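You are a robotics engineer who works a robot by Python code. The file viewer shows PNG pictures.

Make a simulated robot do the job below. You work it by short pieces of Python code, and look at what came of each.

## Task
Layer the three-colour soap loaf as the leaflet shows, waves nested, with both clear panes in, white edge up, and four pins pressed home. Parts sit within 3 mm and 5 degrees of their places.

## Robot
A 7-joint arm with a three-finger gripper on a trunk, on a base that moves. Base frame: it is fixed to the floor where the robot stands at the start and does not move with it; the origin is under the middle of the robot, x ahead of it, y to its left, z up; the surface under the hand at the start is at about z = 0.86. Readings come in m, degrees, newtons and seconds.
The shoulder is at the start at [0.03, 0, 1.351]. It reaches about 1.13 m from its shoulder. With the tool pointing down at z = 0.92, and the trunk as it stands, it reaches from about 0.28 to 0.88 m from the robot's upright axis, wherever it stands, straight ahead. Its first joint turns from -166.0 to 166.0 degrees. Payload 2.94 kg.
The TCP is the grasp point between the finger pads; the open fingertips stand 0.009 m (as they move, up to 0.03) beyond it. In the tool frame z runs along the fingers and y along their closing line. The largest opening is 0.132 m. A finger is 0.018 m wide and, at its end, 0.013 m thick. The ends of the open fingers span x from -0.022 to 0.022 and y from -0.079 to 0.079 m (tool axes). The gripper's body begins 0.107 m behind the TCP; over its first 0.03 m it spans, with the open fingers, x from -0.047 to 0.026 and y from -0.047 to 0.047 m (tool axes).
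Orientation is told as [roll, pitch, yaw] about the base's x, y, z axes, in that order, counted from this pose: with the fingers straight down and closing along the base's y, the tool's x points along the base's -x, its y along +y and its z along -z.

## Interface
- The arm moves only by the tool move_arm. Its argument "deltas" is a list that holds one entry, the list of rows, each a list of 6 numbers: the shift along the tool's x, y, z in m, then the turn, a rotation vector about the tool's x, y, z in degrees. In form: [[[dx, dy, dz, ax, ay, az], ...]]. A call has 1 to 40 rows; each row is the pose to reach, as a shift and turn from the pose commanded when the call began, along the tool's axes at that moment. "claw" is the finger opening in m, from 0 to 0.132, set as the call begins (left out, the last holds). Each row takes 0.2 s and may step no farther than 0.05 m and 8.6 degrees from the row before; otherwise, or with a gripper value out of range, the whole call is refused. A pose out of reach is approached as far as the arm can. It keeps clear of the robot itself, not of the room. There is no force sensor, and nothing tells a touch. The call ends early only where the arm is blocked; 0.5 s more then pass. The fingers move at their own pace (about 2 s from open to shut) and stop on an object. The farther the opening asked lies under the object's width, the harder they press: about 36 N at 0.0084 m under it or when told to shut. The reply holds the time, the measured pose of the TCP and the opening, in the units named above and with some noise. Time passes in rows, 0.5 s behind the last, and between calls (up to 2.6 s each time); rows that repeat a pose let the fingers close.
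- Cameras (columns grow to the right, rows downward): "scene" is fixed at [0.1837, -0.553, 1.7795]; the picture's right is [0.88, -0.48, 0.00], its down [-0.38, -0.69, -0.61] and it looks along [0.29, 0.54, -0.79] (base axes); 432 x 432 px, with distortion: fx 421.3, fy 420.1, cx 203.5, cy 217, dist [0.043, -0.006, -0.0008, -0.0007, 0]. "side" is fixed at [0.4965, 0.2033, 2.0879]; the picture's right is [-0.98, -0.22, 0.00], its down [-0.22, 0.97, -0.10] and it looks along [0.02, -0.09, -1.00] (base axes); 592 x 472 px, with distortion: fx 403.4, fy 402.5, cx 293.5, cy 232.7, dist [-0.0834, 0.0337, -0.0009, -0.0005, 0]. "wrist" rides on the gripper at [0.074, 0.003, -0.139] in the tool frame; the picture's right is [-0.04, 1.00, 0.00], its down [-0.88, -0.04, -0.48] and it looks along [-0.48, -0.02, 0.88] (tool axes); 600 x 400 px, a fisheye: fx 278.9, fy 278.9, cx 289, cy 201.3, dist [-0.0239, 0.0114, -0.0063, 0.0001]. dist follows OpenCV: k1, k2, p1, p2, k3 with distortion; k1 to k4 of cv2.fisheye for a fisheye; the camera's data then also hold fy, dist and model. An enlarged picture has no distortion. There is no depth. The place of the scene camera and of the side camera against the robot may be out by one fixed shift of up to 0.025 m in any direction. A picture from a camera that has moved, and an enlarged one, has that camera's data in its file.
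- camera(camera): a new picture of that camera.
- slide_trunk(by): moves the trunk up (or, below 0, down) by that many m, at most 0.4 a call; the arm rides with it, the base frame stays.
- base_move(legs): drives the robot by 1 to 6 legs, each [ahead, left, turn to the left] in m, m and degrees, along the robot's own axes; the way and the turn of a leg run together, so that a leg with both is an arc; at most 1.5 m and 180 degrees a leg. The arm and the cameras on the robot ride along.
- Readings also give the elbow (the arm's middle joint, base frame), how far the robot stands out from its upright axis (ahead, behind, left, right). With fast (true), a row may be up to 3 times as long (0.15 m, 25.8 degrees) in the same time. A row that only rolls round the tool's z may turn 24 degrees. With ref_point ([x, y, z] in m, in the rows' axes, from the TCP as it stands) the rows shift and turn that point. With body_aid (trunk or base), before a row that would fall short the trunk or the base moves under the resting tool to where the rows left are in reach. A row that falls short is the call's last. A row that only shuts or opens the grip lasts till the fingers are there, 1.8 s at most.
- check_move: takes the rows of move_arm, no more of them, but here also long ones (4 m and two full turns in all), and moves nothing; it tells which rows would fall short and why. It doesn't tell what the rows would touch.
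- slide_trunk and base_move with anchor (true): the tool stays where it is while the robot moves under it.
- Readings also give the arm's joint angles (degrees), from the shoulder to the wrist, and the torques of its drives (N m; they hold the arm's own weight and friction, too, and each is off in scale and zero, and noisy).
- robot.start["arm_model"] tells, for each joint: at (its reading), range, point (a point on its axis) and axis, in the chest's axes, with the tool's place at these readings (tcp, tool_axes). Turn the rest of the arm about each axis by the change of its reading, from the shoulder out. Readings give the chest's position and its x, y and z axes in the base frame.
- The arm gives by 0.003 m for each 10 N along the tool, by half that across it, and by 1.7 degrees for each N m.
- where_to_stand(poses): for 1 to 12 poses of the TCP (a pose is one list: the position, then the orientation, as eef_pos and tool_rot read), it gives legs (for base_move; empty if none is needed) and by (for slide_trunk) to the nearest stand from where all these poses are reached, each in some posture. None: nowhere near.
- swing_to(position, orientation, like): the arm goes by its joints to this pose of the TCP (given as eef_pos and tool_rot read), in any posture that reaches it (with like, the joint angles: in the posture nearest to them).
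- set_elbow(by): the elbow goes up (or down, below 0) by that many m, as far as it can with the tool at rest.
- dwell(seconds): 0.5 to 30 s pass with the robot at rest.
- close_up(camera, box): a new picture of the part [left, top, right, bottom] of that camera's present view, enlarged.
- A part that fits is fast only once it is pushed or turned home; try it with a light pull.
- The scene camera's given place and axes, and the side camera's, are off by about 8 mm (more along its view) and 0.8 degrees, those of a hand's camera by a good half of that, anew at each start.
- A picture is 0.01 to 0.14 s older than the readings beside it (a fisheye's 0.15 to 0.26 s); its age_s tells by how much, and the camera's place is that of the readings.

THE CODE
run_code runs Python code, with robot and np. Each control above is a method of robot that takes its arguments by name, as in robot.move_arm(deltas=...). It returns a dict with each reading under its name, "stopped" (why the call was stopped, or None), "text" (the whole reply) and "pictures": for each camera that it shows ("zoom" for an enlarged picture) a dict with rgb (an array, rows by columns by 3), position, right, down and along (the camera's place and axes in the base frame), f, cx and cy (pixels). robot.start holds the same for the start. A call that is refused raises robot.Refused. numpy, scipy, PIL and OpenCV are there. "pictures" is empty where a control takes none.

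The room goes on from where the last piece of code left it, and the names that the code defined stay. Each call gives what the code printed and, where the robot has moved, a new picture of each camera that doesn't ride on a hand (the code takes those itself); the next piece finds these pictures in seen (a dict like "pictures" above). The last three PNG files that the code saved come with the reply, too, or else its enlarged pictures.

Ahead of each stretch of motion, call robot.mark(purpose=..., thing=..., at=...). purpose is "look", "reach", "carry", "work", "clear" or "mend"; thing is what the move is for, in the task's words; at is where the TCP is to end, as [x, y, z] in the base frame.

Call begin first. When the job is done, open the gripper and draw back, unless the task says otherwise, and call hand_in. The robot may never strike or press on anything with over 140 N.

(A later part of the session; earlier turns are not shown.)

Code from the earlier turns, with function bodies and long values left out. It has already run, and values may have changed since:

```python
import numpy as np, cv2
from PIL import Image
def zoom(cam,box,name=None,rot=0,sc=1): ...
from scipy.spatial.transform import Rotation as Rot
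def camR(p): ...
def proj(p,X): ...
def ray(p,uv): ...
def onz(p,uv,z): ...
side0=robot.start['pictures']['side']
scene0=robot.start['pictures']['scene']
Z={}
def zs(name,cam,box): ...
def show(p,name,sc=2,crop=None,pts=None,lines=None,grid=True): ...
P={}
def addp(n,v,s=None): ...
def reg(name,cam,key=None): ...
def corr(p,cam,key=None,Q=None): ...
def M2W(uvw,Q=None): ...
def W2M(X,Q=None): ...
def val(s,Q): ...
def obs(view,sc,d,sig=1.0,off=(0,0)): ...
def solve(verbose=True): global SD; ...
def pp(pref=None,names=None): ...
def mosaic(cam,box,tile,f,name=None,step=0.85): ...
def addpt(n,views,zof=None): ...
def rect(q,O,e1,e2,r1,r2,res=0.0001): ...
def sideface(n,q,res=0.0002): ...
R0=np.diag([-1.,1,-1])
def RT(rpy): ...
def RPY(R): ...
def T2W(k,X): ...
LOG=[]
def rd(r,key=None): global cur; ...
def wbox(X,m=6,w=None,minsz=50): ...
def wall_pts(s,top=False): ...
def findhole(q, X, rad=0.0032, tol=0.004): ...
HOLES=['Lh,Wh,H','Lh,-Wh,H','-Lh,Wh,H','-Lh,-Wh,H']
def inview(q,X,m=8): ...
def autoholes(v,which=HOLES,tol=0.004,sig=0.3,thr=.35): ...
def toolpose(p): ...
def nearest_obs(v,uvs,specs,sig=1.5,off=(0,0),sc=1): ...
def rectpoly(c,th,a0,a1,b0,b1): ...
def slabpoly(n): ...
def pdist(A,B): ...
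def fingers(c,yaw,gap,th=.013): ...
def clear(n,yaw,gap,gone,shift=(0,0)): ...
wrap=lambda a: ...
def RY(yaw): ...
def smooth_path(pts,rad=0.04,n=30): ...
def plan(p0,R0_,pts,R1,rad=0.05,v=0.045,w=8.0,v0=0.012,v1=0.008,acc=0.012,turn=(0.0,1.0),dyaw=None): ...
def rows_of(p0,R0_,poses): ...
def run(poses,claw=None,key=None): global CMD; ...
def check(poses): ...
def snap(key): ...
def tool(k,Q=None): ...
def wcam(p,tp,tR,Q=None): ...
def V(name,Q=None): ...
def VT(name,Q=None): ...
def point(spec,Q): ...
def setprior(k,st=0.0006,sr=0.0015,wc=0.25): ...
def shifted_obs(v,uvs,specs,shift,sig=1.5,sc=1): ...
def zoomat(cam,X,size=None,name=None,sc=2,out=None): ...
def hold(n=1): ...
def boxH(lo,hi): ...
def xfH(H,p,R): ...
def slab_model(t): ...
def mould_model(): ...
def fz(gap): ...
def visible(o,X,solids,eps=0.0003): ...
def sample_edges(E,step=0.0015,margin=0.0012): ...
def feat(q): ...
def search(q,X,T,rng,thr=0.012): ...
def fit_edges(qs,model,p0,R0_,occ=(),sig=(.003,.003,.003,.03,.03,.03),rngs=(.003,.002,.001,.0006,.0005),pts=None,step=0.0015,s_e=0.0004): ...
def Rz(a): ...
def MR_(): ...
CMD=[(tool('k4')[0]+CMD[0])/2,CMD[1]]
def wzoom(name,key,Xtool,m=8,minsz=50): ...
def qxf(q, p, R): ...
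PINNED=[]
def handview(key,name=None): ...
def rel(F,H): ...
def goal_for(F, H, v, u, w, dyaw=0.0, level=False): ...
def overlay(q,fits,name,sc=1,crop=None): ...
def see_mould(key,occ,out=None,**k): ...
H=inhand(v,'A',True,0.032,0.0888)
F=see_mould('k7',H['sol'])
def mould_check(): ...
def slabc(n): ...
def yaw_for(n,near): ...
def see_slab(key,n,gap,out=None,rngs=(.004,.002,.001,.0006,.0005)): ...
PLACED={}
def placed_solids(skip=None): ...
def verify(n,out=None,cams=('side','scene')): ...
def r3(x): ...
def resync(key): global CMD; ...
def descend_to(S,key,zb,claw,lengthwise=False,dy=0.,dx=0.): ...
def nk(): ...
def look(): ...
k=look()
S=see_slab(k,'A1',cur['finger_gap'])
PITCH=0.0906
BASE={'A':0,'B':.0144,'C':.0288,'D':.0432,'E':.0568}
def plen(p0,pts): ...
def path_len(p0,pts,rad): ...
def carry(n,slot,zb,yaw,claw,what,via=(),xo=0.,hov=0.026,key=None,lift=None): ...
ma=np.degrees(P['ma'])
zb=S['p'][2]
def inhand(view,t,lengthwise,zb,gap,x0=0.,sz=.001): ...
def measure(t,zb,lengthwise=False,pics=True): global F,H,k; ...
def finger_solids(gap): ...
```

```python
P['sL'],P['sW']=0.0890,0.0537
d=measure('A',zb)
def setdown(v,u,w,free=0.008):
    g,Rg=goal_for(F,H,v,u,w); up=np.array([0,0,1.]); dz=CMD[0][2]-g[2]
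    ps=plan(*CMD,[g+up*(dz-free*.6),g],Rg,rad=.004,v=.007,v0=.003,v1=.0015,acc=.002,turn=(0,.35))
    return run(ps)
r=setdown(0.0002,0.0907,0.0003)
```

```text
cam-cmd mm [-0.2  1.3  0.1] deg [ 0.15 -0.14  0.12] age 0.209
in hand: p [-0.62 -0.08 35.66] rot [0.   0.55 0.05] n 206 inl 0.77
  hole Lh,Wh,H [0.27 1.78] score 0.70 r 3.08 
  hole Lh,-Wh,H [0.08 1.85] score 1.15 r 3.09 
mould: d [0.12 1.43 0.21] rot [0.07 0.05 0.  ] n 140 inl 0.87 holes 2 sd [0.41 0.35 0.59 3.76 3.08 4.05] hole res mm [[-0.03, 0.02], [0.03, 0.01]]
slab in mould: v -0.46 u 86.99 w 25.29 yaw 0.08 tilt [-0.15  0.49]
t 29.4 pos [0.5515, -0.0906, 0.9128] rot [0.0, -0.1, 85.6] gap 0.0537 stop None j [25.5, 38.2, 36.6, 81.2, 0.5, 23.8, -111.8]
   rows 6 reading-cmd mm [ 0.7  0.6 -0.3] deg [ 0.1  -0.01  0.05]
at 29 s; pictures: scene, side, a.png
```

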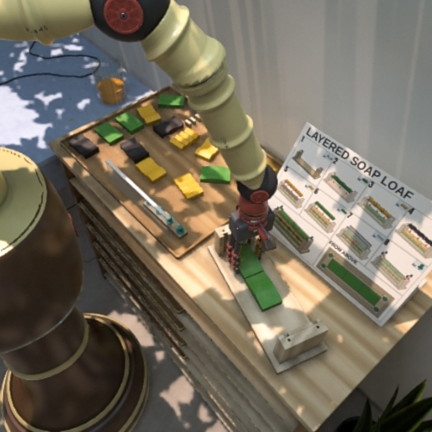

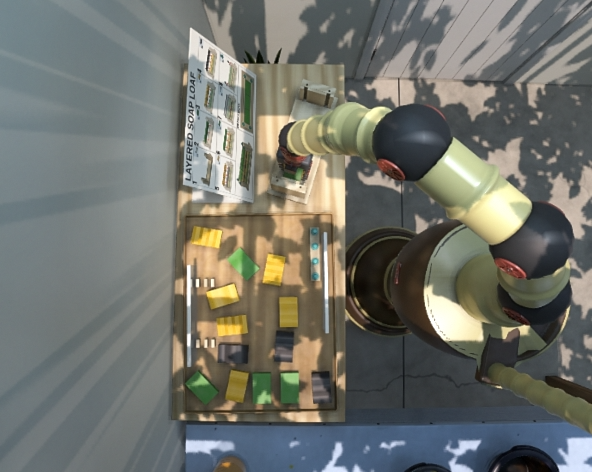

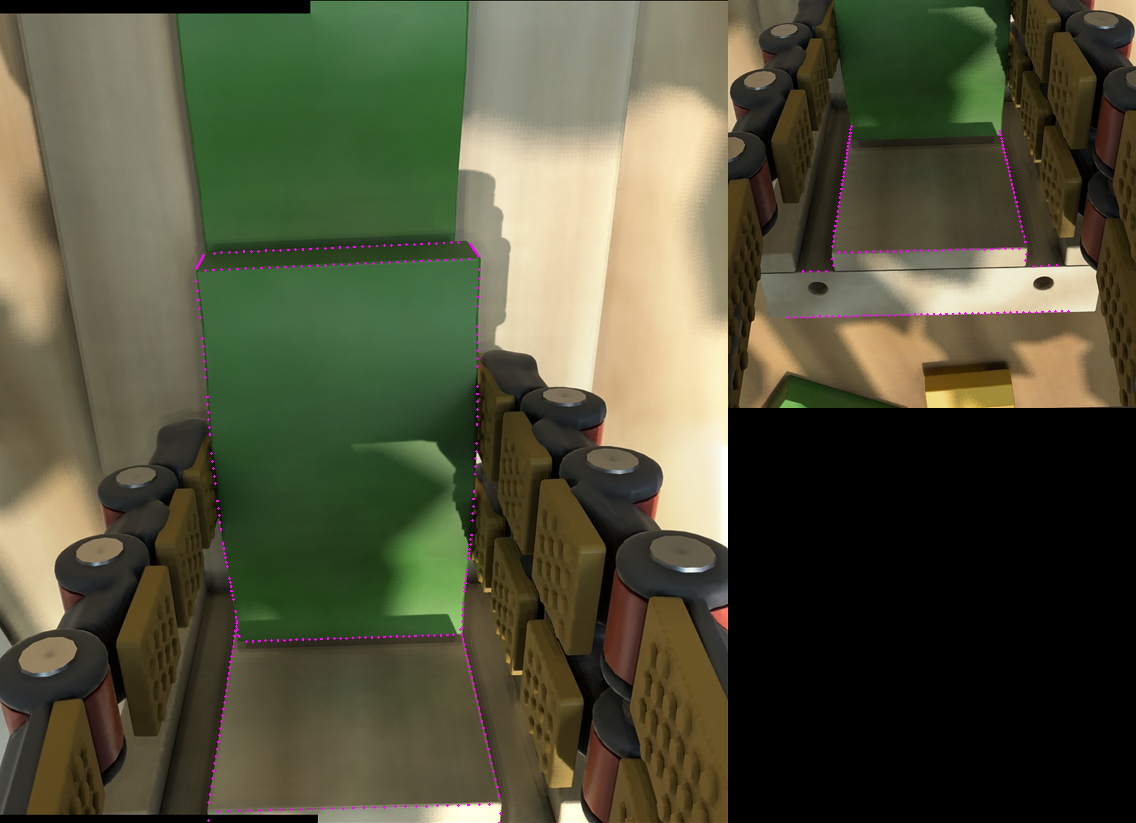

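```python
d=measure('A',zb); print(cur['joint torques'],LOG[-2]['joint torques'])
```

```text
cam-cmd mm [0.7 0.  2.2] deg [ 0.07 -0.08  0.07] age 0.204
in hand: p [-0.47 -0.09 35.69] rot [ 0.04  0.22 -0.  ] n 207 inl 0.84
  hole Lh,Wh,H [ 0.93 -0.14] score 0.66 r 3.06 
mould: d [ 1.49 -1.5   0.96] rot [-0.14 -0.07  0.26] n 116 inl 0.81 holes 1 sd [0.54 0.31 0.57 4.12 1.9  4.05] hole res mm [[-0.02, -0.01]]
slab in mould: v 0.31 u 92.71 w 1.57 yaw -0.28 tilt [ 0.07 -0.01]
[0.48, -42.33, -23.35, -8.46, -0.04, -0.15, -0.01] [-0.34, -42.34, -24.41, -8.99, -0.05, 0.01, 0.0]
at 29 s; pictures: a.png
```

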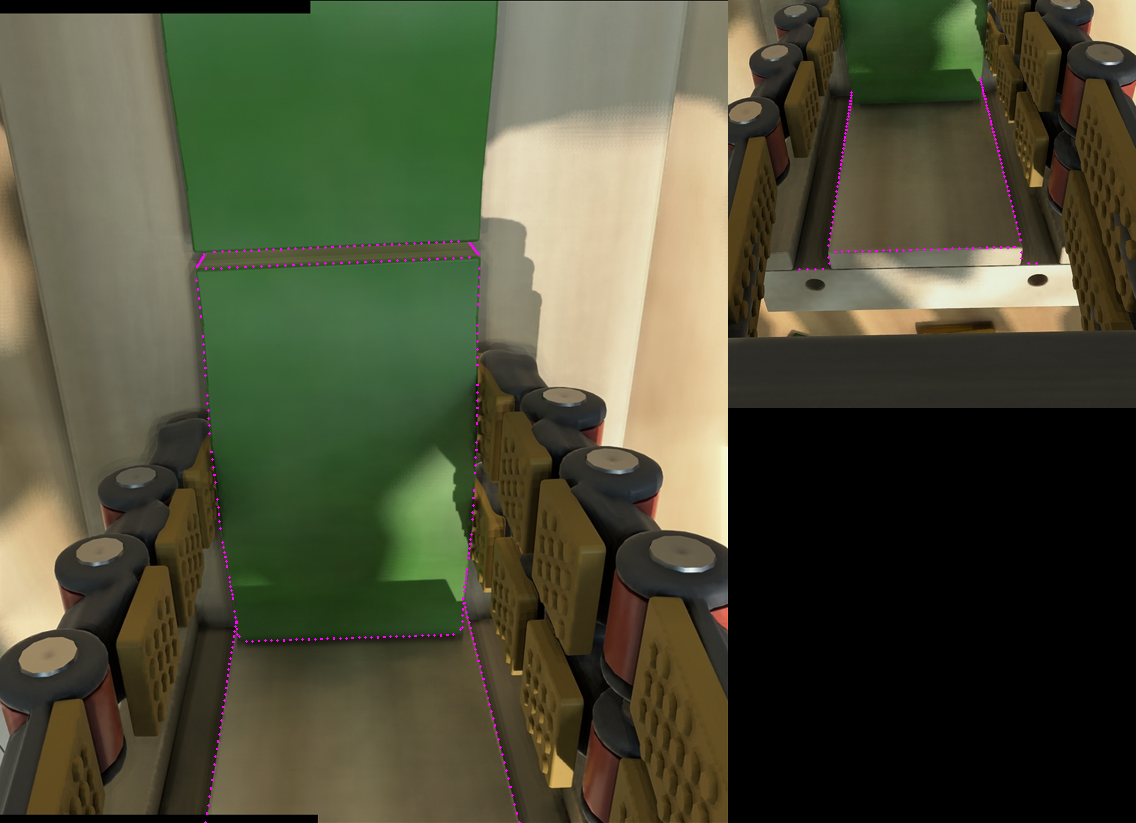

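```python
_fs=finger_solids
def finger_solids(gap): return _fs(gap)[:-1]+[boxH([-.05,-.05,-.2],[.028,.05,-.1085])]
import inspect
tp,tR=tool(k); p0=tR.T@(M2W([0,0,0])[0]-tp); Rm=tR.T@MR_()
F=see_mould(k,[H['sol'][i] for i in range(8)]+H['sol'][8:10]+H['sol'][11:13]); rel(F,H)
q=H['q']; fa=fit_edges([q],slab_model('A'),F['p']+F['R']@np.array([.0008,.0002,0]),F['R']@Rz(90),H['sol'],sig=(.003,.003,.003,.002,.002,.005))
print('neighbour in mould',np.round(F['R'].T@(fa['p']-F['p'])*1000,2),fa['n'],fa['inl'],'held - neighbour',np.round(F['R'].T@(H['p']-fa['p'])*1000,2))
overlay(q,[(fa,q),(H,q)],'a.png',2,(200,230,700,450))
zoomat('scene',M2W([.07,0,.01])[0],out='b.png',sc=2.4);
```

```text
hole Lh,Wh,H [ 0.93 -0.13] score 0.66 r 3.06 
  hole Lh,-Wh,H [0.62 0.11] score 1.14 r 3.10 
mould: d [ 0.56 -0.78  0.55] rot [-0.03  0.1  -0.03] n 245 inl 0.80 holes 2 sd [0.41 0.28 0.48 3.15 2.13 3.52] hole res mm [[-0.02, 0.01], [0.03, 0.01]]
slab in mould: v 0.77 u 91.99 w 1.80 yaw 0.01 tilt [-0.1   0.09]
neighbour in mould [0.91 0.15 1.13] 74 1.0 held - neighbour [-0.14 91.85  0.67]
at 29 s; pictures: a.png, b.png
```

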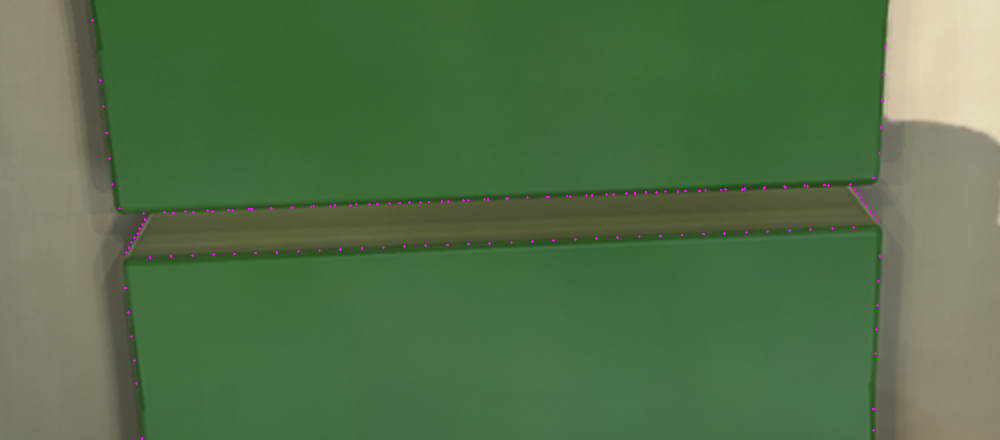

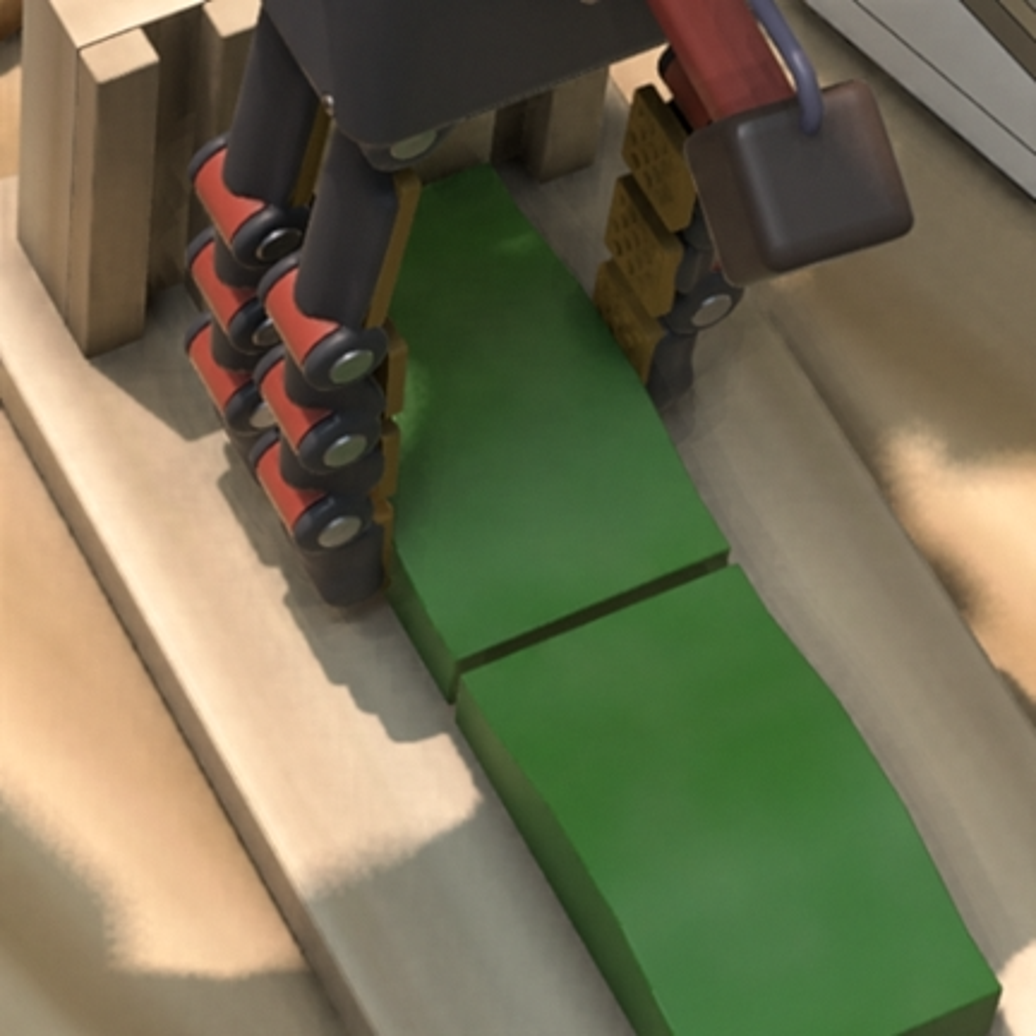

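```python
def settle(t=0.6):
    rd(robot.dwell(seconds=t))
def finger_solids(gap):
    s=_fs(gap); g=gap/2+.0008; zk=fz(gap)-.072; m=(g-.031)/(zk+.107); c=.031+.107*m
    for i,sg,hw in((2,1,.023),(5,-1,.010)):
        s[i]=(np.array([[1,0,0],[-1,0,0],[0,0,1],[0,0,-1],[0,-sg,m],[0,sg,-m]],float),np.array([hw+.002,hw+.002,zk,.11,-c,c+.02]))
    return s[:-1]+[boxH([-.05,-.05,-.2],[.028,.05,-.1095])]
settle(); d=measure('A',zb)
```

```text
t 30.0 pos [0.5511, -0.0907, 0.9127] rot [0.0, -0.1, 85.6] gap 0.0537 stop None j [25.5, 38.2, 36.6, 81.2, 0.5, 23.7, -111.8]
   cam-cmd mm [ 0.3 -0.1  2.1] deg [ 0.07 -0.1   0.05] age 0.202
in hand: p [-0.76 -0.1  35.88] rot [-0.03  0.46  0.14] n 208 inl 0.94
  hole Lh,Wh,H [0.68 1.33] score 0.66 r 3.09 
mould: d [-0.1  -0.68  1.33] rot [ 0.01  0.1  -0.06] n 168 inl 0.82 holes 1 sd [0.47 0.31 0.5  3.31 2.12 3.77] hole res mm [[-0.03, 0.02]]
slab in mould: v 0.99 u 92.04 w 0.66 yaw 0.17 tilt [-0.17  0.38]
at 30 s; pictures: scene, side, a.png
```

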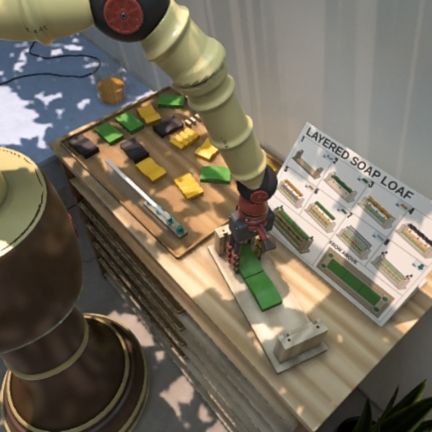

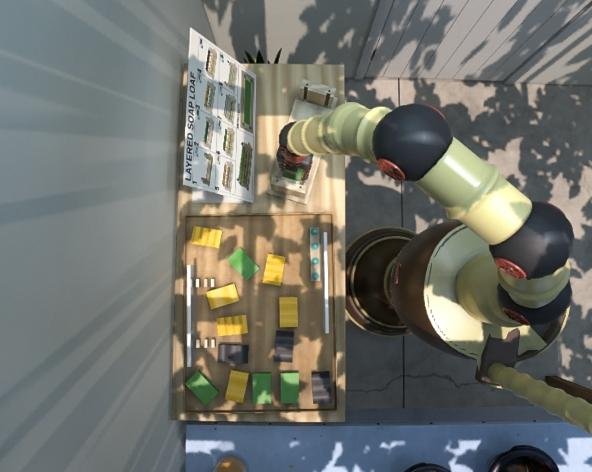

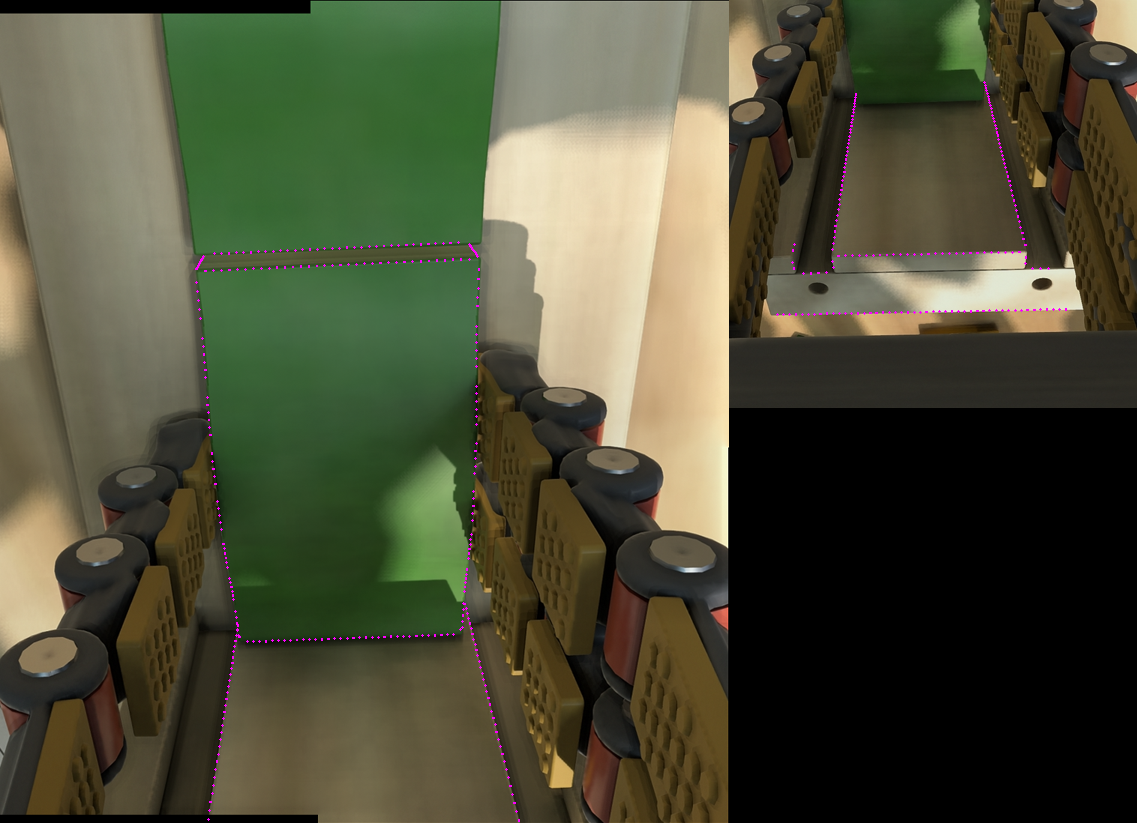

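```python
def tri(obsl):
    A=np.zeros((3,3));b=np.zeros(3)
    for q,u in obsl:
        d=ray(q,u)[0]; M=np.eye(3)-np.outer(d,d); A+=M; b+=M@q['position']
    X=np.linalg.solve(A,b); return X,[np.round(proj(q,X)[0]-u,1) for q,u in obsl]
qs_,qc_=corr(side0,'side'),corr(scene0,'scene')
print('leaf TL',tri([(qs_,(182.5,185.5)),(qc_,(307,122))])); print('leaf BL',tri([(qs_,(253,201)),(qc_,(254.5,221))])); print('leaf BR',tri([(qs_,(256,76)),(qc_,(382,326))]))
print('table back edge',onz(qs_,[[169,420],[176,250]],0.86))
z=zoom('scene',[330,230,432,332],'a.png',0,2)
show(Z['k2'],'b.png',3,(100,300,500,380))
z=zoom('side',[150,380,248,458],'c.png',0,1.6)
```

```text
leaf TL (array([0.8042, 0.0633, 1.1206]), [array([-0.2, -0.2]), array([-0.2,  0.1])])
leaf BL (array([0.6573, 0.0253, 0.857 ]), [array([0.3, 0.2]), array([ 0.4, -0.1])])
leaf BR (array([ 0.7406, -0.3784,  0.8631]), [array([-0.4, -0.4]), array([-0.8,  0.1])])
table back edge [[0.7619 0.7311 0.86  ]
 [0.8573 0.2246 0.86  ]]
at 30 s; pictures: a.png, b.png, c.png
```

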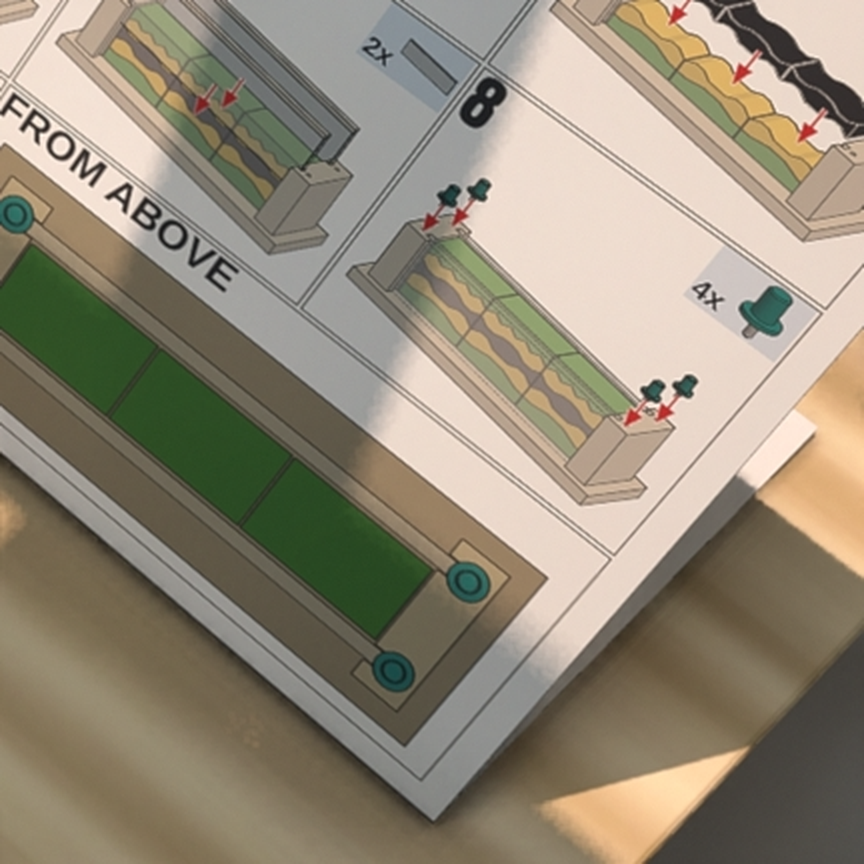

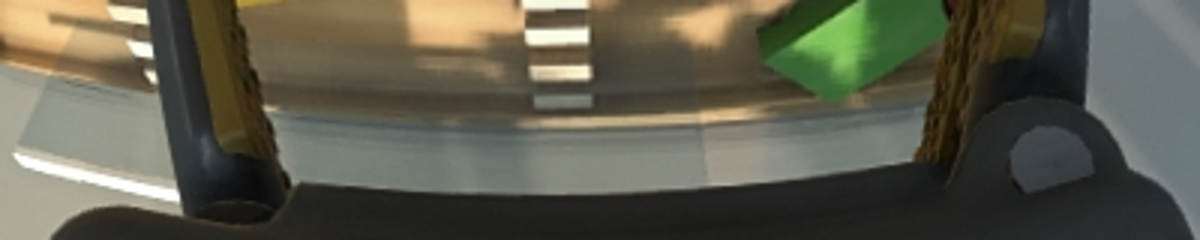

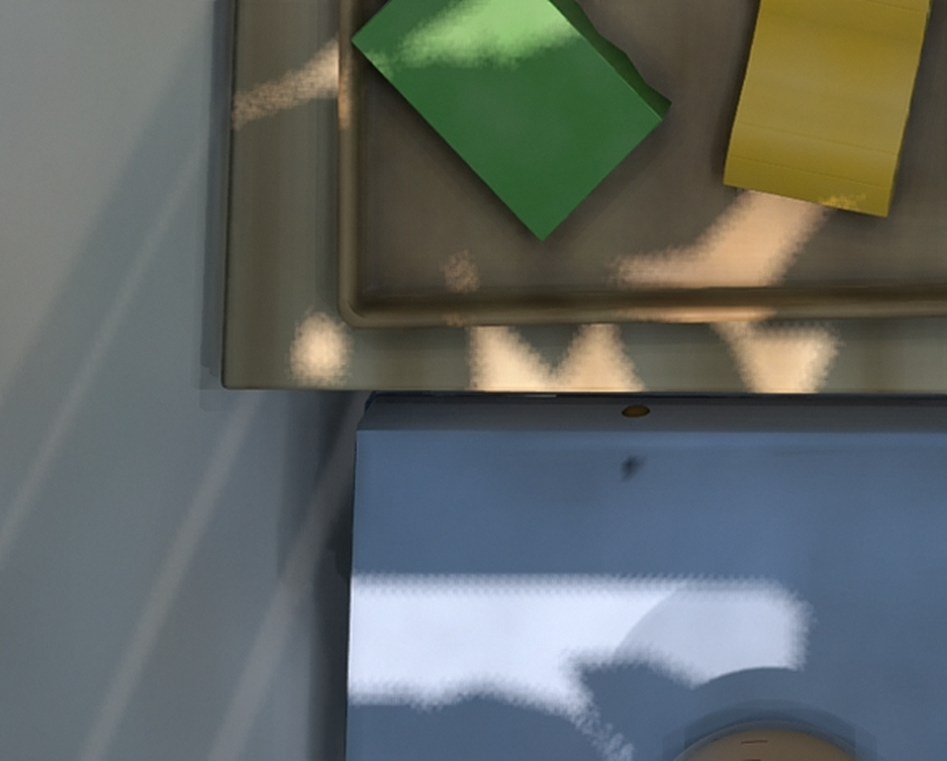

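```python
def goto_slab(n,near,zb,claw,what,prev,hover=False,via=(),dy=0.,lengthwise=False):
    global k
    robot.mark(purpose='clear',thing=prev,at=r3([CMD[0][0],CMD[0][1],1.025]))
    run(hold(1),claw=claw)
    CMD[0]=(CMD[0]+np.array(cur['eef_pos']))/2; CMD[1]=Rot.from_rotvec(Rot.from_matrix(RT(cur['tool_rot'])@CMD[1].T).as_rotvec()/2).as_matrix()@CMD[1]
    Rg=RY(yaw_for(n,near)); c=slabc(n)+Rg@np.array([0,dy,-zb]); robot.mark(purpose='reach',thing=what,at=r3(c))
    p0=CMD[0]; zt=max(1.025,p0[2]+.06); end=c+[0,0,.045] if hover else c
    pts=[[p0[0],p0[1],zt]]+[[a,b,zt] for a,b in via]+[[c[0],c[1],zt-.015],end]; rad=[0,.04]+[.1]*len(via)+[.06,0]
    L=path_len(p0,pts,rad); s0=max(.025,P['mz']+.085+.03+.012-p0[2])
    ps=plan(*CMD,pts,Rg,rad=rad,v0=.006,v1=.007 if hover else .003,acc=.010,turn=(s0/L,(L-(.03 if hover else .075))/L))
    run(ps); 
def at_slab(n,out='a.png'):
    global k,S
    settle(.5); k=look(); S=see_slab(k,n,cur['finger_gap'],out); e=S['R'][:,0]; print('angle in tool %.2f'%((np.degrees(np.arctan2(e[1],e[0]))+45)%90-45))
PLACED['A1']=(0.001,0.092,0)
goto_slab('A2',145.7,0.036,0.066,'green bottom slab','green bottom slab',via=[(0.575,0.05)])
at_slab('A2'); verify('A1','b.png');
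```

```text
t 30.8 pos [0.552, -0.0896, 0.9131] rot [0.0, -0.2, 85.6] gap 0.0664 stop None j [25.5, 38.3, 36.6, 81.1, 0.5, 23.8, -111.8]
   rows 1 reading-cmd mm [1.2 1.6 0. ] deg [ 0.2  -0.02  0.05]
t 35.2 pos [0.6416, 0.2224, 0.9] rot [0.2, -0.1, 145.7] gap 0.0664 stop None j [-6.1, 43.3, 34.5, 74.7, 0.1, 27.2, -139.8]
   rows 17 reading-cmd mm [-0.6  0.2 -0.3] deg [-0.11  0.2   0.14]
t 35.7 pos [0.6416, 0.2226, 0.9001] rot [0.2, 0.0, 145.7] gap 0.0664 stop None j [-6.1, 43.3, 34.5, 74.7, 0.1, 27.2, -139.8]
   cam-cmd mm [-1.3 -0.8  1.5] deg [0.06 0.07 0.11] age 0.203
A2 seen: d [0.42 0.39 0.15] rot [-0.01  0.14 -0.13] n 208 inl 0.78 tool frame [ 0.3 -0.3 36.4]
angle in tool 0.26
A1 placed at v 0.62 u 92.11 w 0.77 yaw 0.02 tilt [-0.23  0.11] n 373 inl 0.79
at 36 s; pictures: scene, side, a.png, b.png
```

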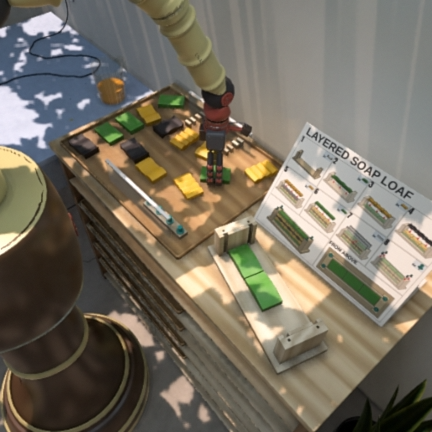

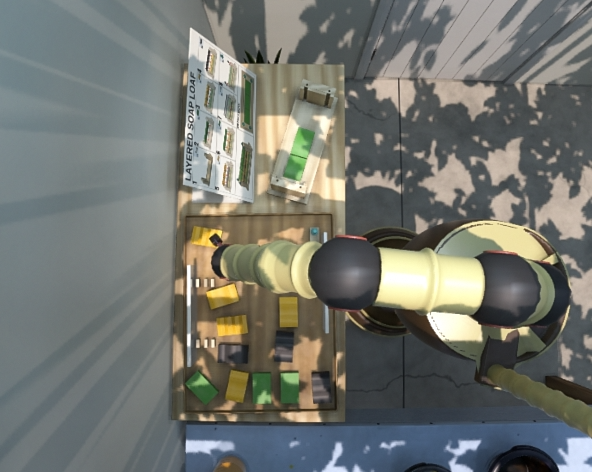

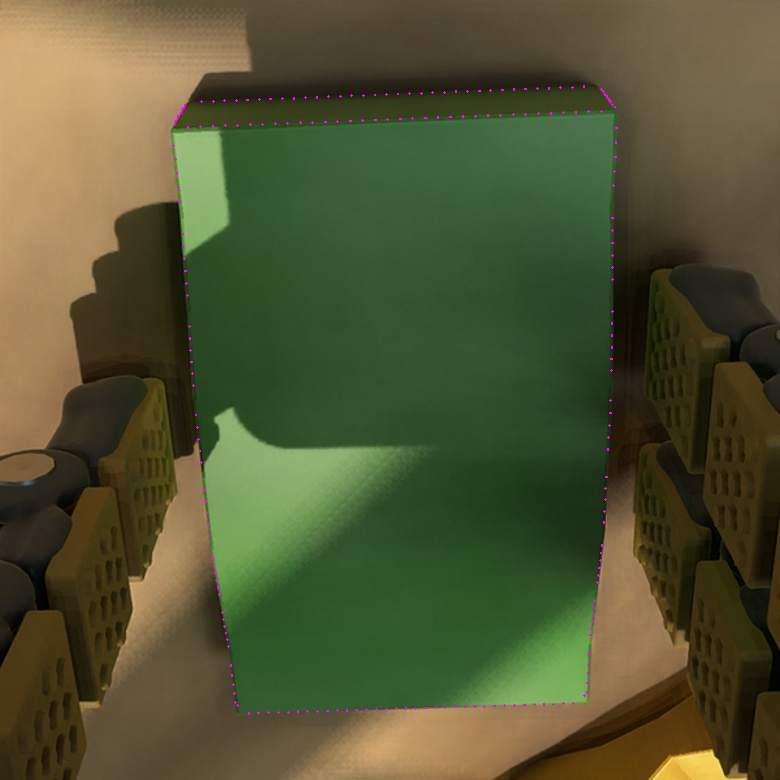

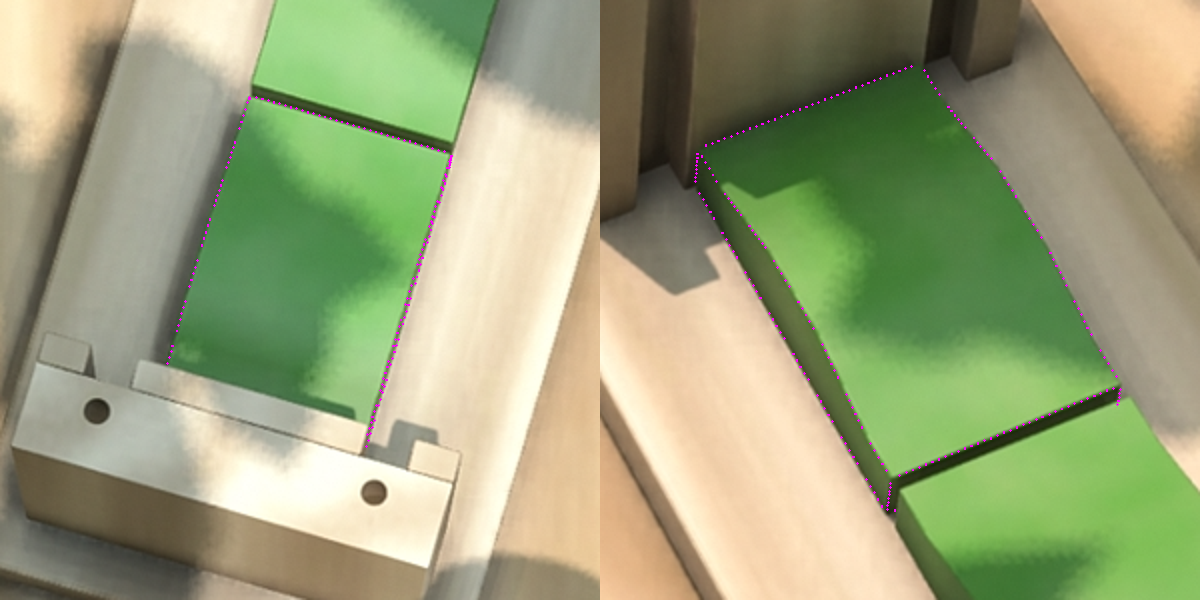

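```python
PLACED['A1']=(0.0006,0.0921,0); WB=0.0008
zb=S['p'][2]-.0003
r=carry('A2',-1,zb,ma+90,0.047,'green bottom slab',key=k,via=[(0.57,0.0)])
settle(); d=measure('A',zb); show(Z[k],'b.png',1.5)
```

```text
t 41.6 pos [0.5352, -0.2678, 0.9386] rot [-0.3, -0.2, 85.8] gap 0.0537 stop None j [40.2, 44.5, 30.9, 69.8, 0.6, 34.4, -126.6]
   rows 19 reading-cmd mm [-1.5 -0.3  0.5] deg [ 0.18 -0.31  0.17]
t 42.2 pos [0.5357, -0.2661, 0.9383] rot [-0.3, -0.2, 85.8] gap 0.0537 stop None j [40.1, 44.6, 30.9, 69.7, 0.6, 34.5, -126.6]
   cam-cmd mm [-0.2  0.   1.8] deg [ 0.25 -0.28  0.19] age 0.197
in hand: p [ 2.27  0.1  35.24] rot [-0.04 -0.89  0.02] n 150 inl 0.77
  hole -Lh,Wh,H [0.67 0.81] score 0.74 r 3.12 
  hole -Lh,-Wh,H [-0.28  0.81] score 1.17 r 3.12 
mould: d [0.28 0.68 1.72] rot [ 0.07 -0.   -0.03] n 419 inl 0.80 holes 2 sd [0.11 0.05 0.14 0.64 2.03 0.39] hole res mm [[0.0, -0.06], [0.0, -0.02]]
slab in mould: v -0.84 u -88.63 w 26.21 yaw 0.24 tilt [-0.32 -1.05]
at 42 s; pictures: scene, side, a.png, b.png
```

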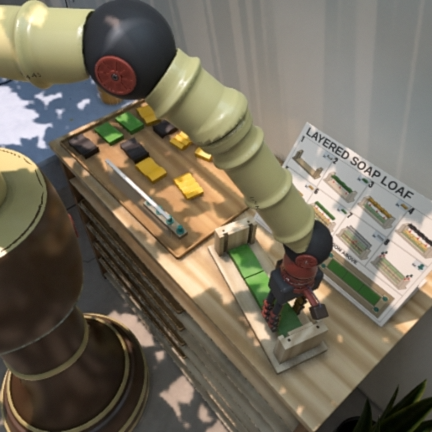

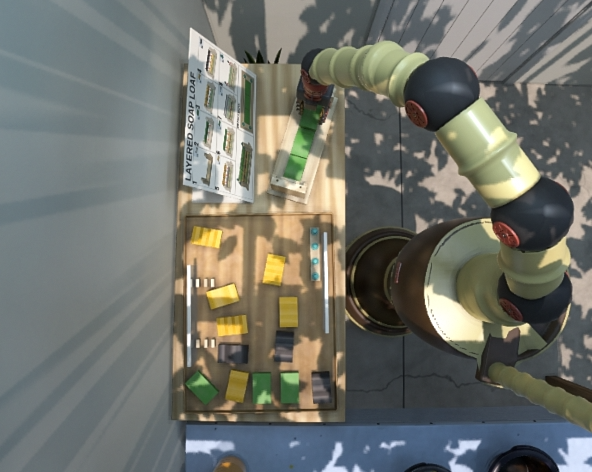

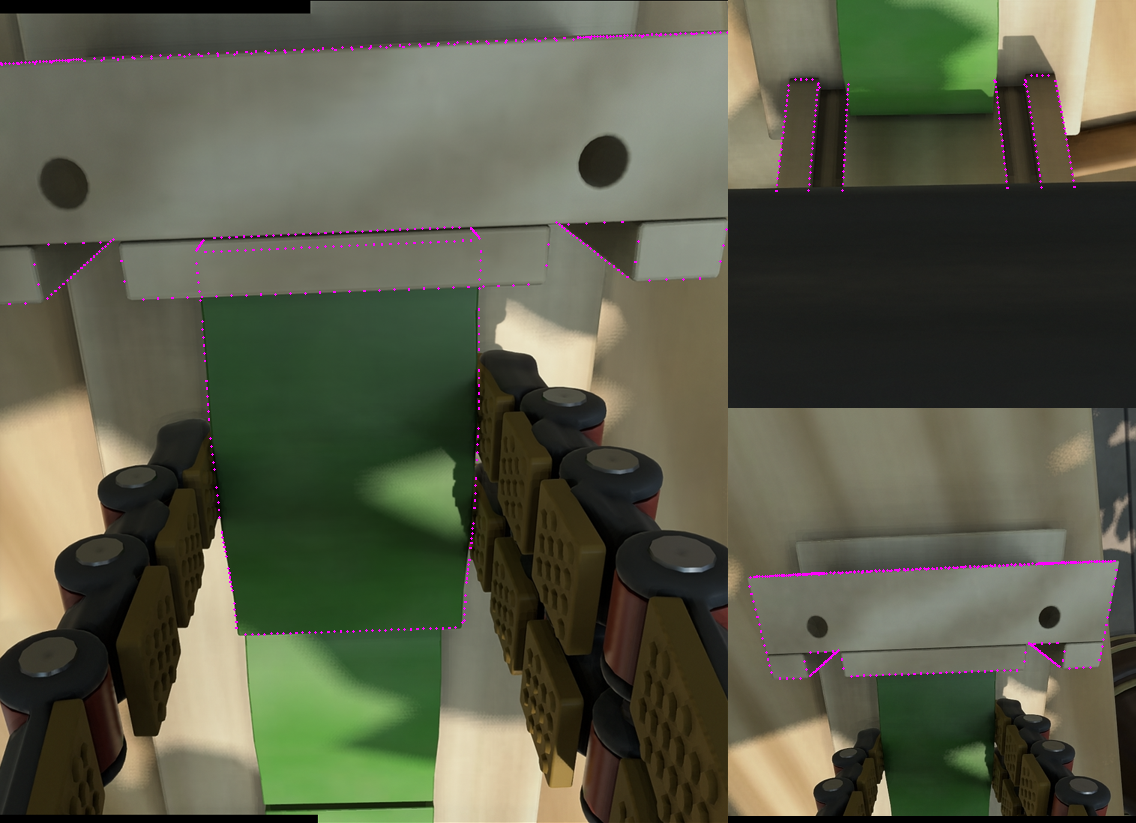

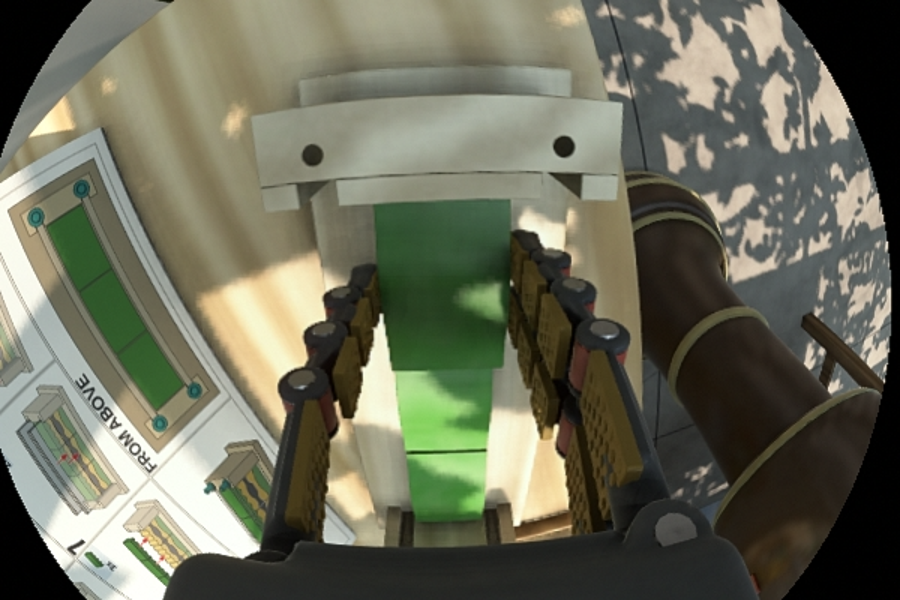

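```python
def measure(t,zb,lengthwise=False,x0=None):
    global H,F,k
    k=look(); v=handview(k); gap=cur['finger_gap']; q=VT(v); m=slab_model(t)
    x0=S['p'][0] if x0 is None else x0
    R=R0@Rz(90 if lengthwise else 0); pi=np.array([x0,0,zb]); hs=[xfH(h,pi,R) for h in m[1]]+finger_solids(gap)
    tp,tR=tool(k); p0=tR.T@(M2W([0,0,0])[0]-tp); Rm=tR.T@MR_()
    F=see_mould(k,hs+[xfH(h,p0,Rm) for h in placed_solids()])
    sig=(.0005,.001,.0004,.006,.004,.008) if lengthwise else (.001,.0005,.0004,.004,.004,.008)
    H=fit_edges([q],m,pi,R,finger_solids(gap)+[xfH(h,F['p'],F['R']) for h in mould_model()[1]+placed_solids()],sig=sig,rngs=(.002,.0012,.0008,.0005)); H['q']=q
    print('in hand: p',np.round(H['p']*1000,2),'rot',np.round(np.degrees(H['x'][3:]),2),'n',H['n'],'inl %.2f'%H['inl'])
    d,R=rel(F,H)
    a=overlay(q,[(H,q),(F,q)],None,.75); b=[overlay(qq,[(F,qq)],None,.68) for qq in F['qs']]; b=np.vstack(b)
    h=max(a.shape[0],b.shape[0]); pad=lambda x:np.pad(x,((0,h-x.shape[0]),(0,0),(0,0)))
    Image.fromarray(np.hstack([pad(a),pad(b)])).save('a.png'); return d
d=measure('A',zb)
```

```text
cam-cmd mm [-0.2  0.   1.8] deg [ 0.25 -0.28  0.19] age 0.197
  hole -Lh,Wh,H [0.67 0.8 ] score 0.74 r 3.12 
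  hole -Lh,-Wh,H [-0.28  0.81] score 1.17 r 3.12 
mould: d [0.27 0.67 1.7 ] rot [ 0.07  0.   -0.03] n 421 inl 0.80 holes 2 sd [0.1  0.04 0.12 0.57 2.   0.39] hole res mm [[0.0, -0.06], [0.0, -0.02]]
in hand: p [ 0.89 -0.11 36.5 ] rot [-0.06  0.03 -0.08] n 118 inl 0.95
slab in mould: v -0.63 u -87.25 w 24.96 yaw 0.13 tilt [-0.34 -0.13]
at 42 s; pictures: a.png
```

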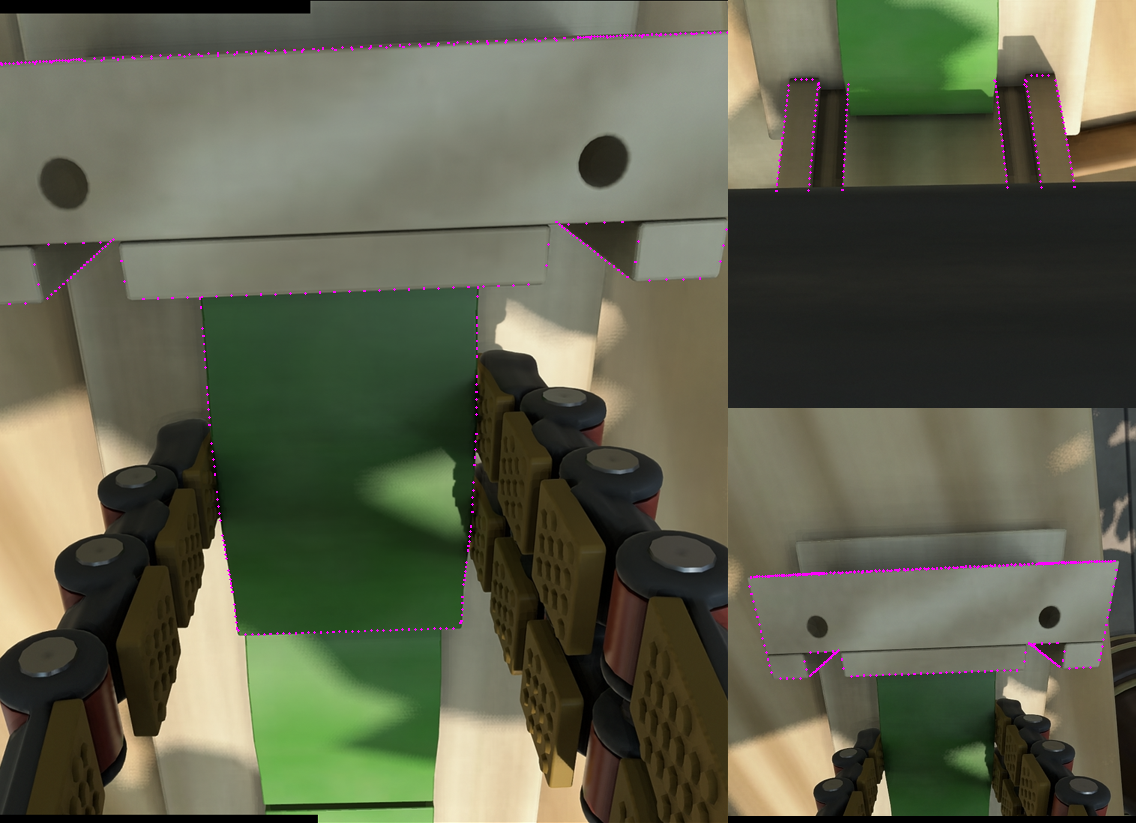

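```python
r=setdown(0.0004,-0.0904,0.0004); settle(.5); d=measure('A',zb)
```

```text
t 43.6 pos [0.5364, -0.2707, 0.9139] rot [-0.3, -0.1, 85.8] gap 0.0537 stop None j [40.2, 47.5, 30.9, 67.8, 0.4, 33.5, -126.6]
   rows 6 reading-cmd mm [-1.   0.1  0.4] deg [ 0.08 -0.31  0.31]
t 44.1 pos [0.5361, -0.2711, 0.9138] rot [0.0, -0.1, 85.3] gap 0.0537 stop None j [40.2, 47.5, 30.8, 67.7, 0.3, 33.6, -126.0]
   cam-cmd mm [-1.5 -2.1  0.5] deg [ 0.04 -0.09 -0.22] age 0.214
  hole -Lh,Wh,H [-0.24 -0.89] score 0.72 r 3.07 
  hole -Lh,-Wh,H [-0.54 -0.76] score 1.16 r 3.10 
mould: d [-0.32  2.29  6.42] rot [ 2.25  0.14 -0.09] n 285 inl 0.83 holes 2 sd [0.24 0.04 0.08 0.41 2.57 0.69] hole res mm [[-0.01, -0.05], [0.0, -0.04]]
in hand: p [ 0.64 -0.12 36.52] rot [-0.    0.03 -0.08] n 102 inl 0.97
slab in mould: v 0.23 u -94.04 w -1.32 yaw -0.33 tilt [-0.18  2.2 ]
at 44 s; pictures: scene, side, a.png
```

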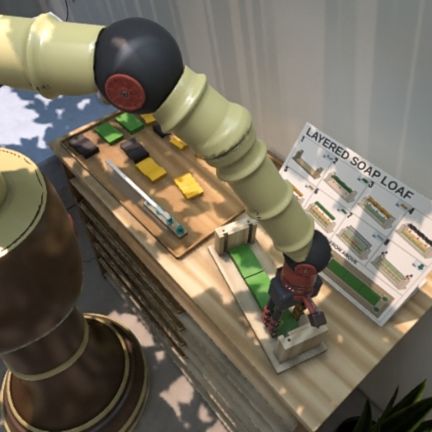

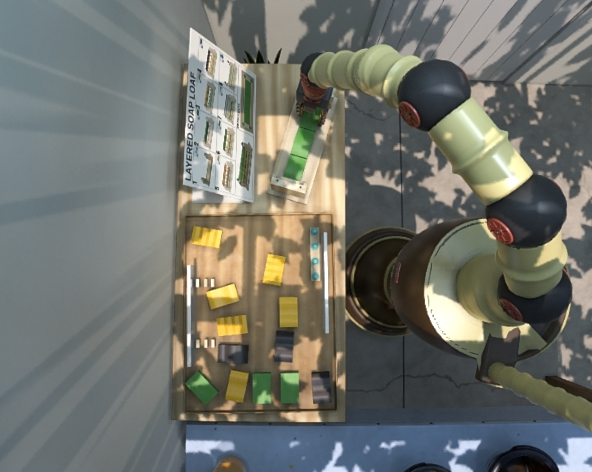

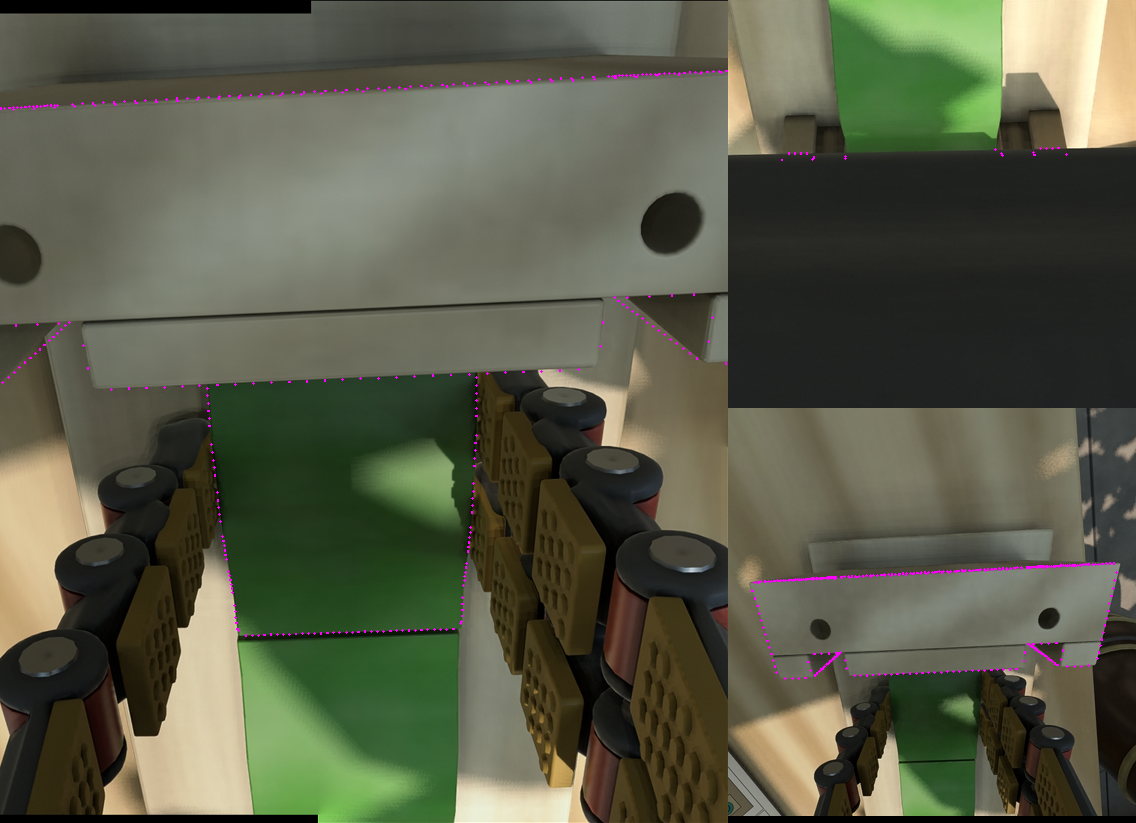

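```python
def see_mould(key,occ,out=None,rngs=(.003,.002,.001,.0006,.0005),quiet=False):
    tp,tR=tool(key); p0=tR.T@(M2W([0,0,0])[0]-tp); Rm=tR.T@MR_(); qs=[]
    for s in(1,-1):
        X=(wall_pts(s)-tp)@tR; q=wzoom(f'{key}_m{s}',key,X)
        if q is not None: qs.append(q)
    mm=mould_model(); pts=[]; sol=[xfH(h,p0,Rm) for h in mm[1]]+list(occ); w=VT(key)
    for h in HOLES:
        u,v,ww=[val(s,P) for s in h.split(',')]; xl=np.array([v,u,ww]); X=p0+Rm@xl
        ring=X+np.array([[.003,0,0],[-.003,0,0],[0,.003,0],[0,-.003,0],[0,0,0]])@Rm.T; uv=proj(w,ring)
        if visible(w['position'],ring,sol).sum()<4 or (uv<8).any() or (uv>[592,360]).any() or np.hypot(*(uv-[289,201]).T).max()>288 or h in PINNED: continue
        nm=f'{key}_h{HOLES.index(h)}'; q=wzoom(nm,key,ring,12,44); uv,Y,mx,r=findhole(qxf(q,p0,Rm),xl,tol=.004)
        ok=mx>.35 and abs(r-.0031)<.0002
        if not quiet: print('  hole',h,np.round((Y-xl)[:2]*1000,2),'score %.2f r %.2f'%(mx,r*1000),'' if ok else 'REJ')
        if ok: pts.append((q,xl,uv))
    f=fit_edges(qs,mm,p0,Rm,list(occ)+[boxH([-.05,-.05,-.2],[.028,.05,-.106])],sig=(.002,.002,.002,.002,.002,.003),rngs=rngs,pts=pts,step=.002,s_e=.0008); f['qs']=qs
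    print('mould: d',np.round(f['x'][:3]*1000,2),'rot',np.round(np.degrees(f['x'][3:]),2),'n',f['n'],'inl %.2f'%f['inl'],'holes',len(pts),'sd',np.round(f['sd']*1000,2))
    if out: Image.fromarray(np.hstack([overlay(q,[(f,q)],None) for q in qs])).save(out)
    return f
d=measure('A',zb)
```

```text
cam-cmd mm [-1.5 -2.1  0.5] deg [ 0.04 -0.09 -0.22] age 0.214
  hole -Lh,Wh,H [-0.23 -0.88] score 0.72 r 3.08 
  hole -Lh,-Wh,H [-0.55 -0.76] score 1.17 r 3.10 
mould: d [-0.2  -1.06  0.17] rot [-0.09  0.02 -0.08] n 286 inl 0.66 holes 2 sd [0.23 0.12 0.24 1.46 1.94 0.95]
in hand: p [ 0.64 -0.12 36.52] rot [-0.    0.03 -0.08] n 102 inl 0.97
slab in mould: v 0.09 u -90.56 w 1.09 yaw -0.34 tilt [-0.06 -0.14]
at 44 s; pictures: a.png
```

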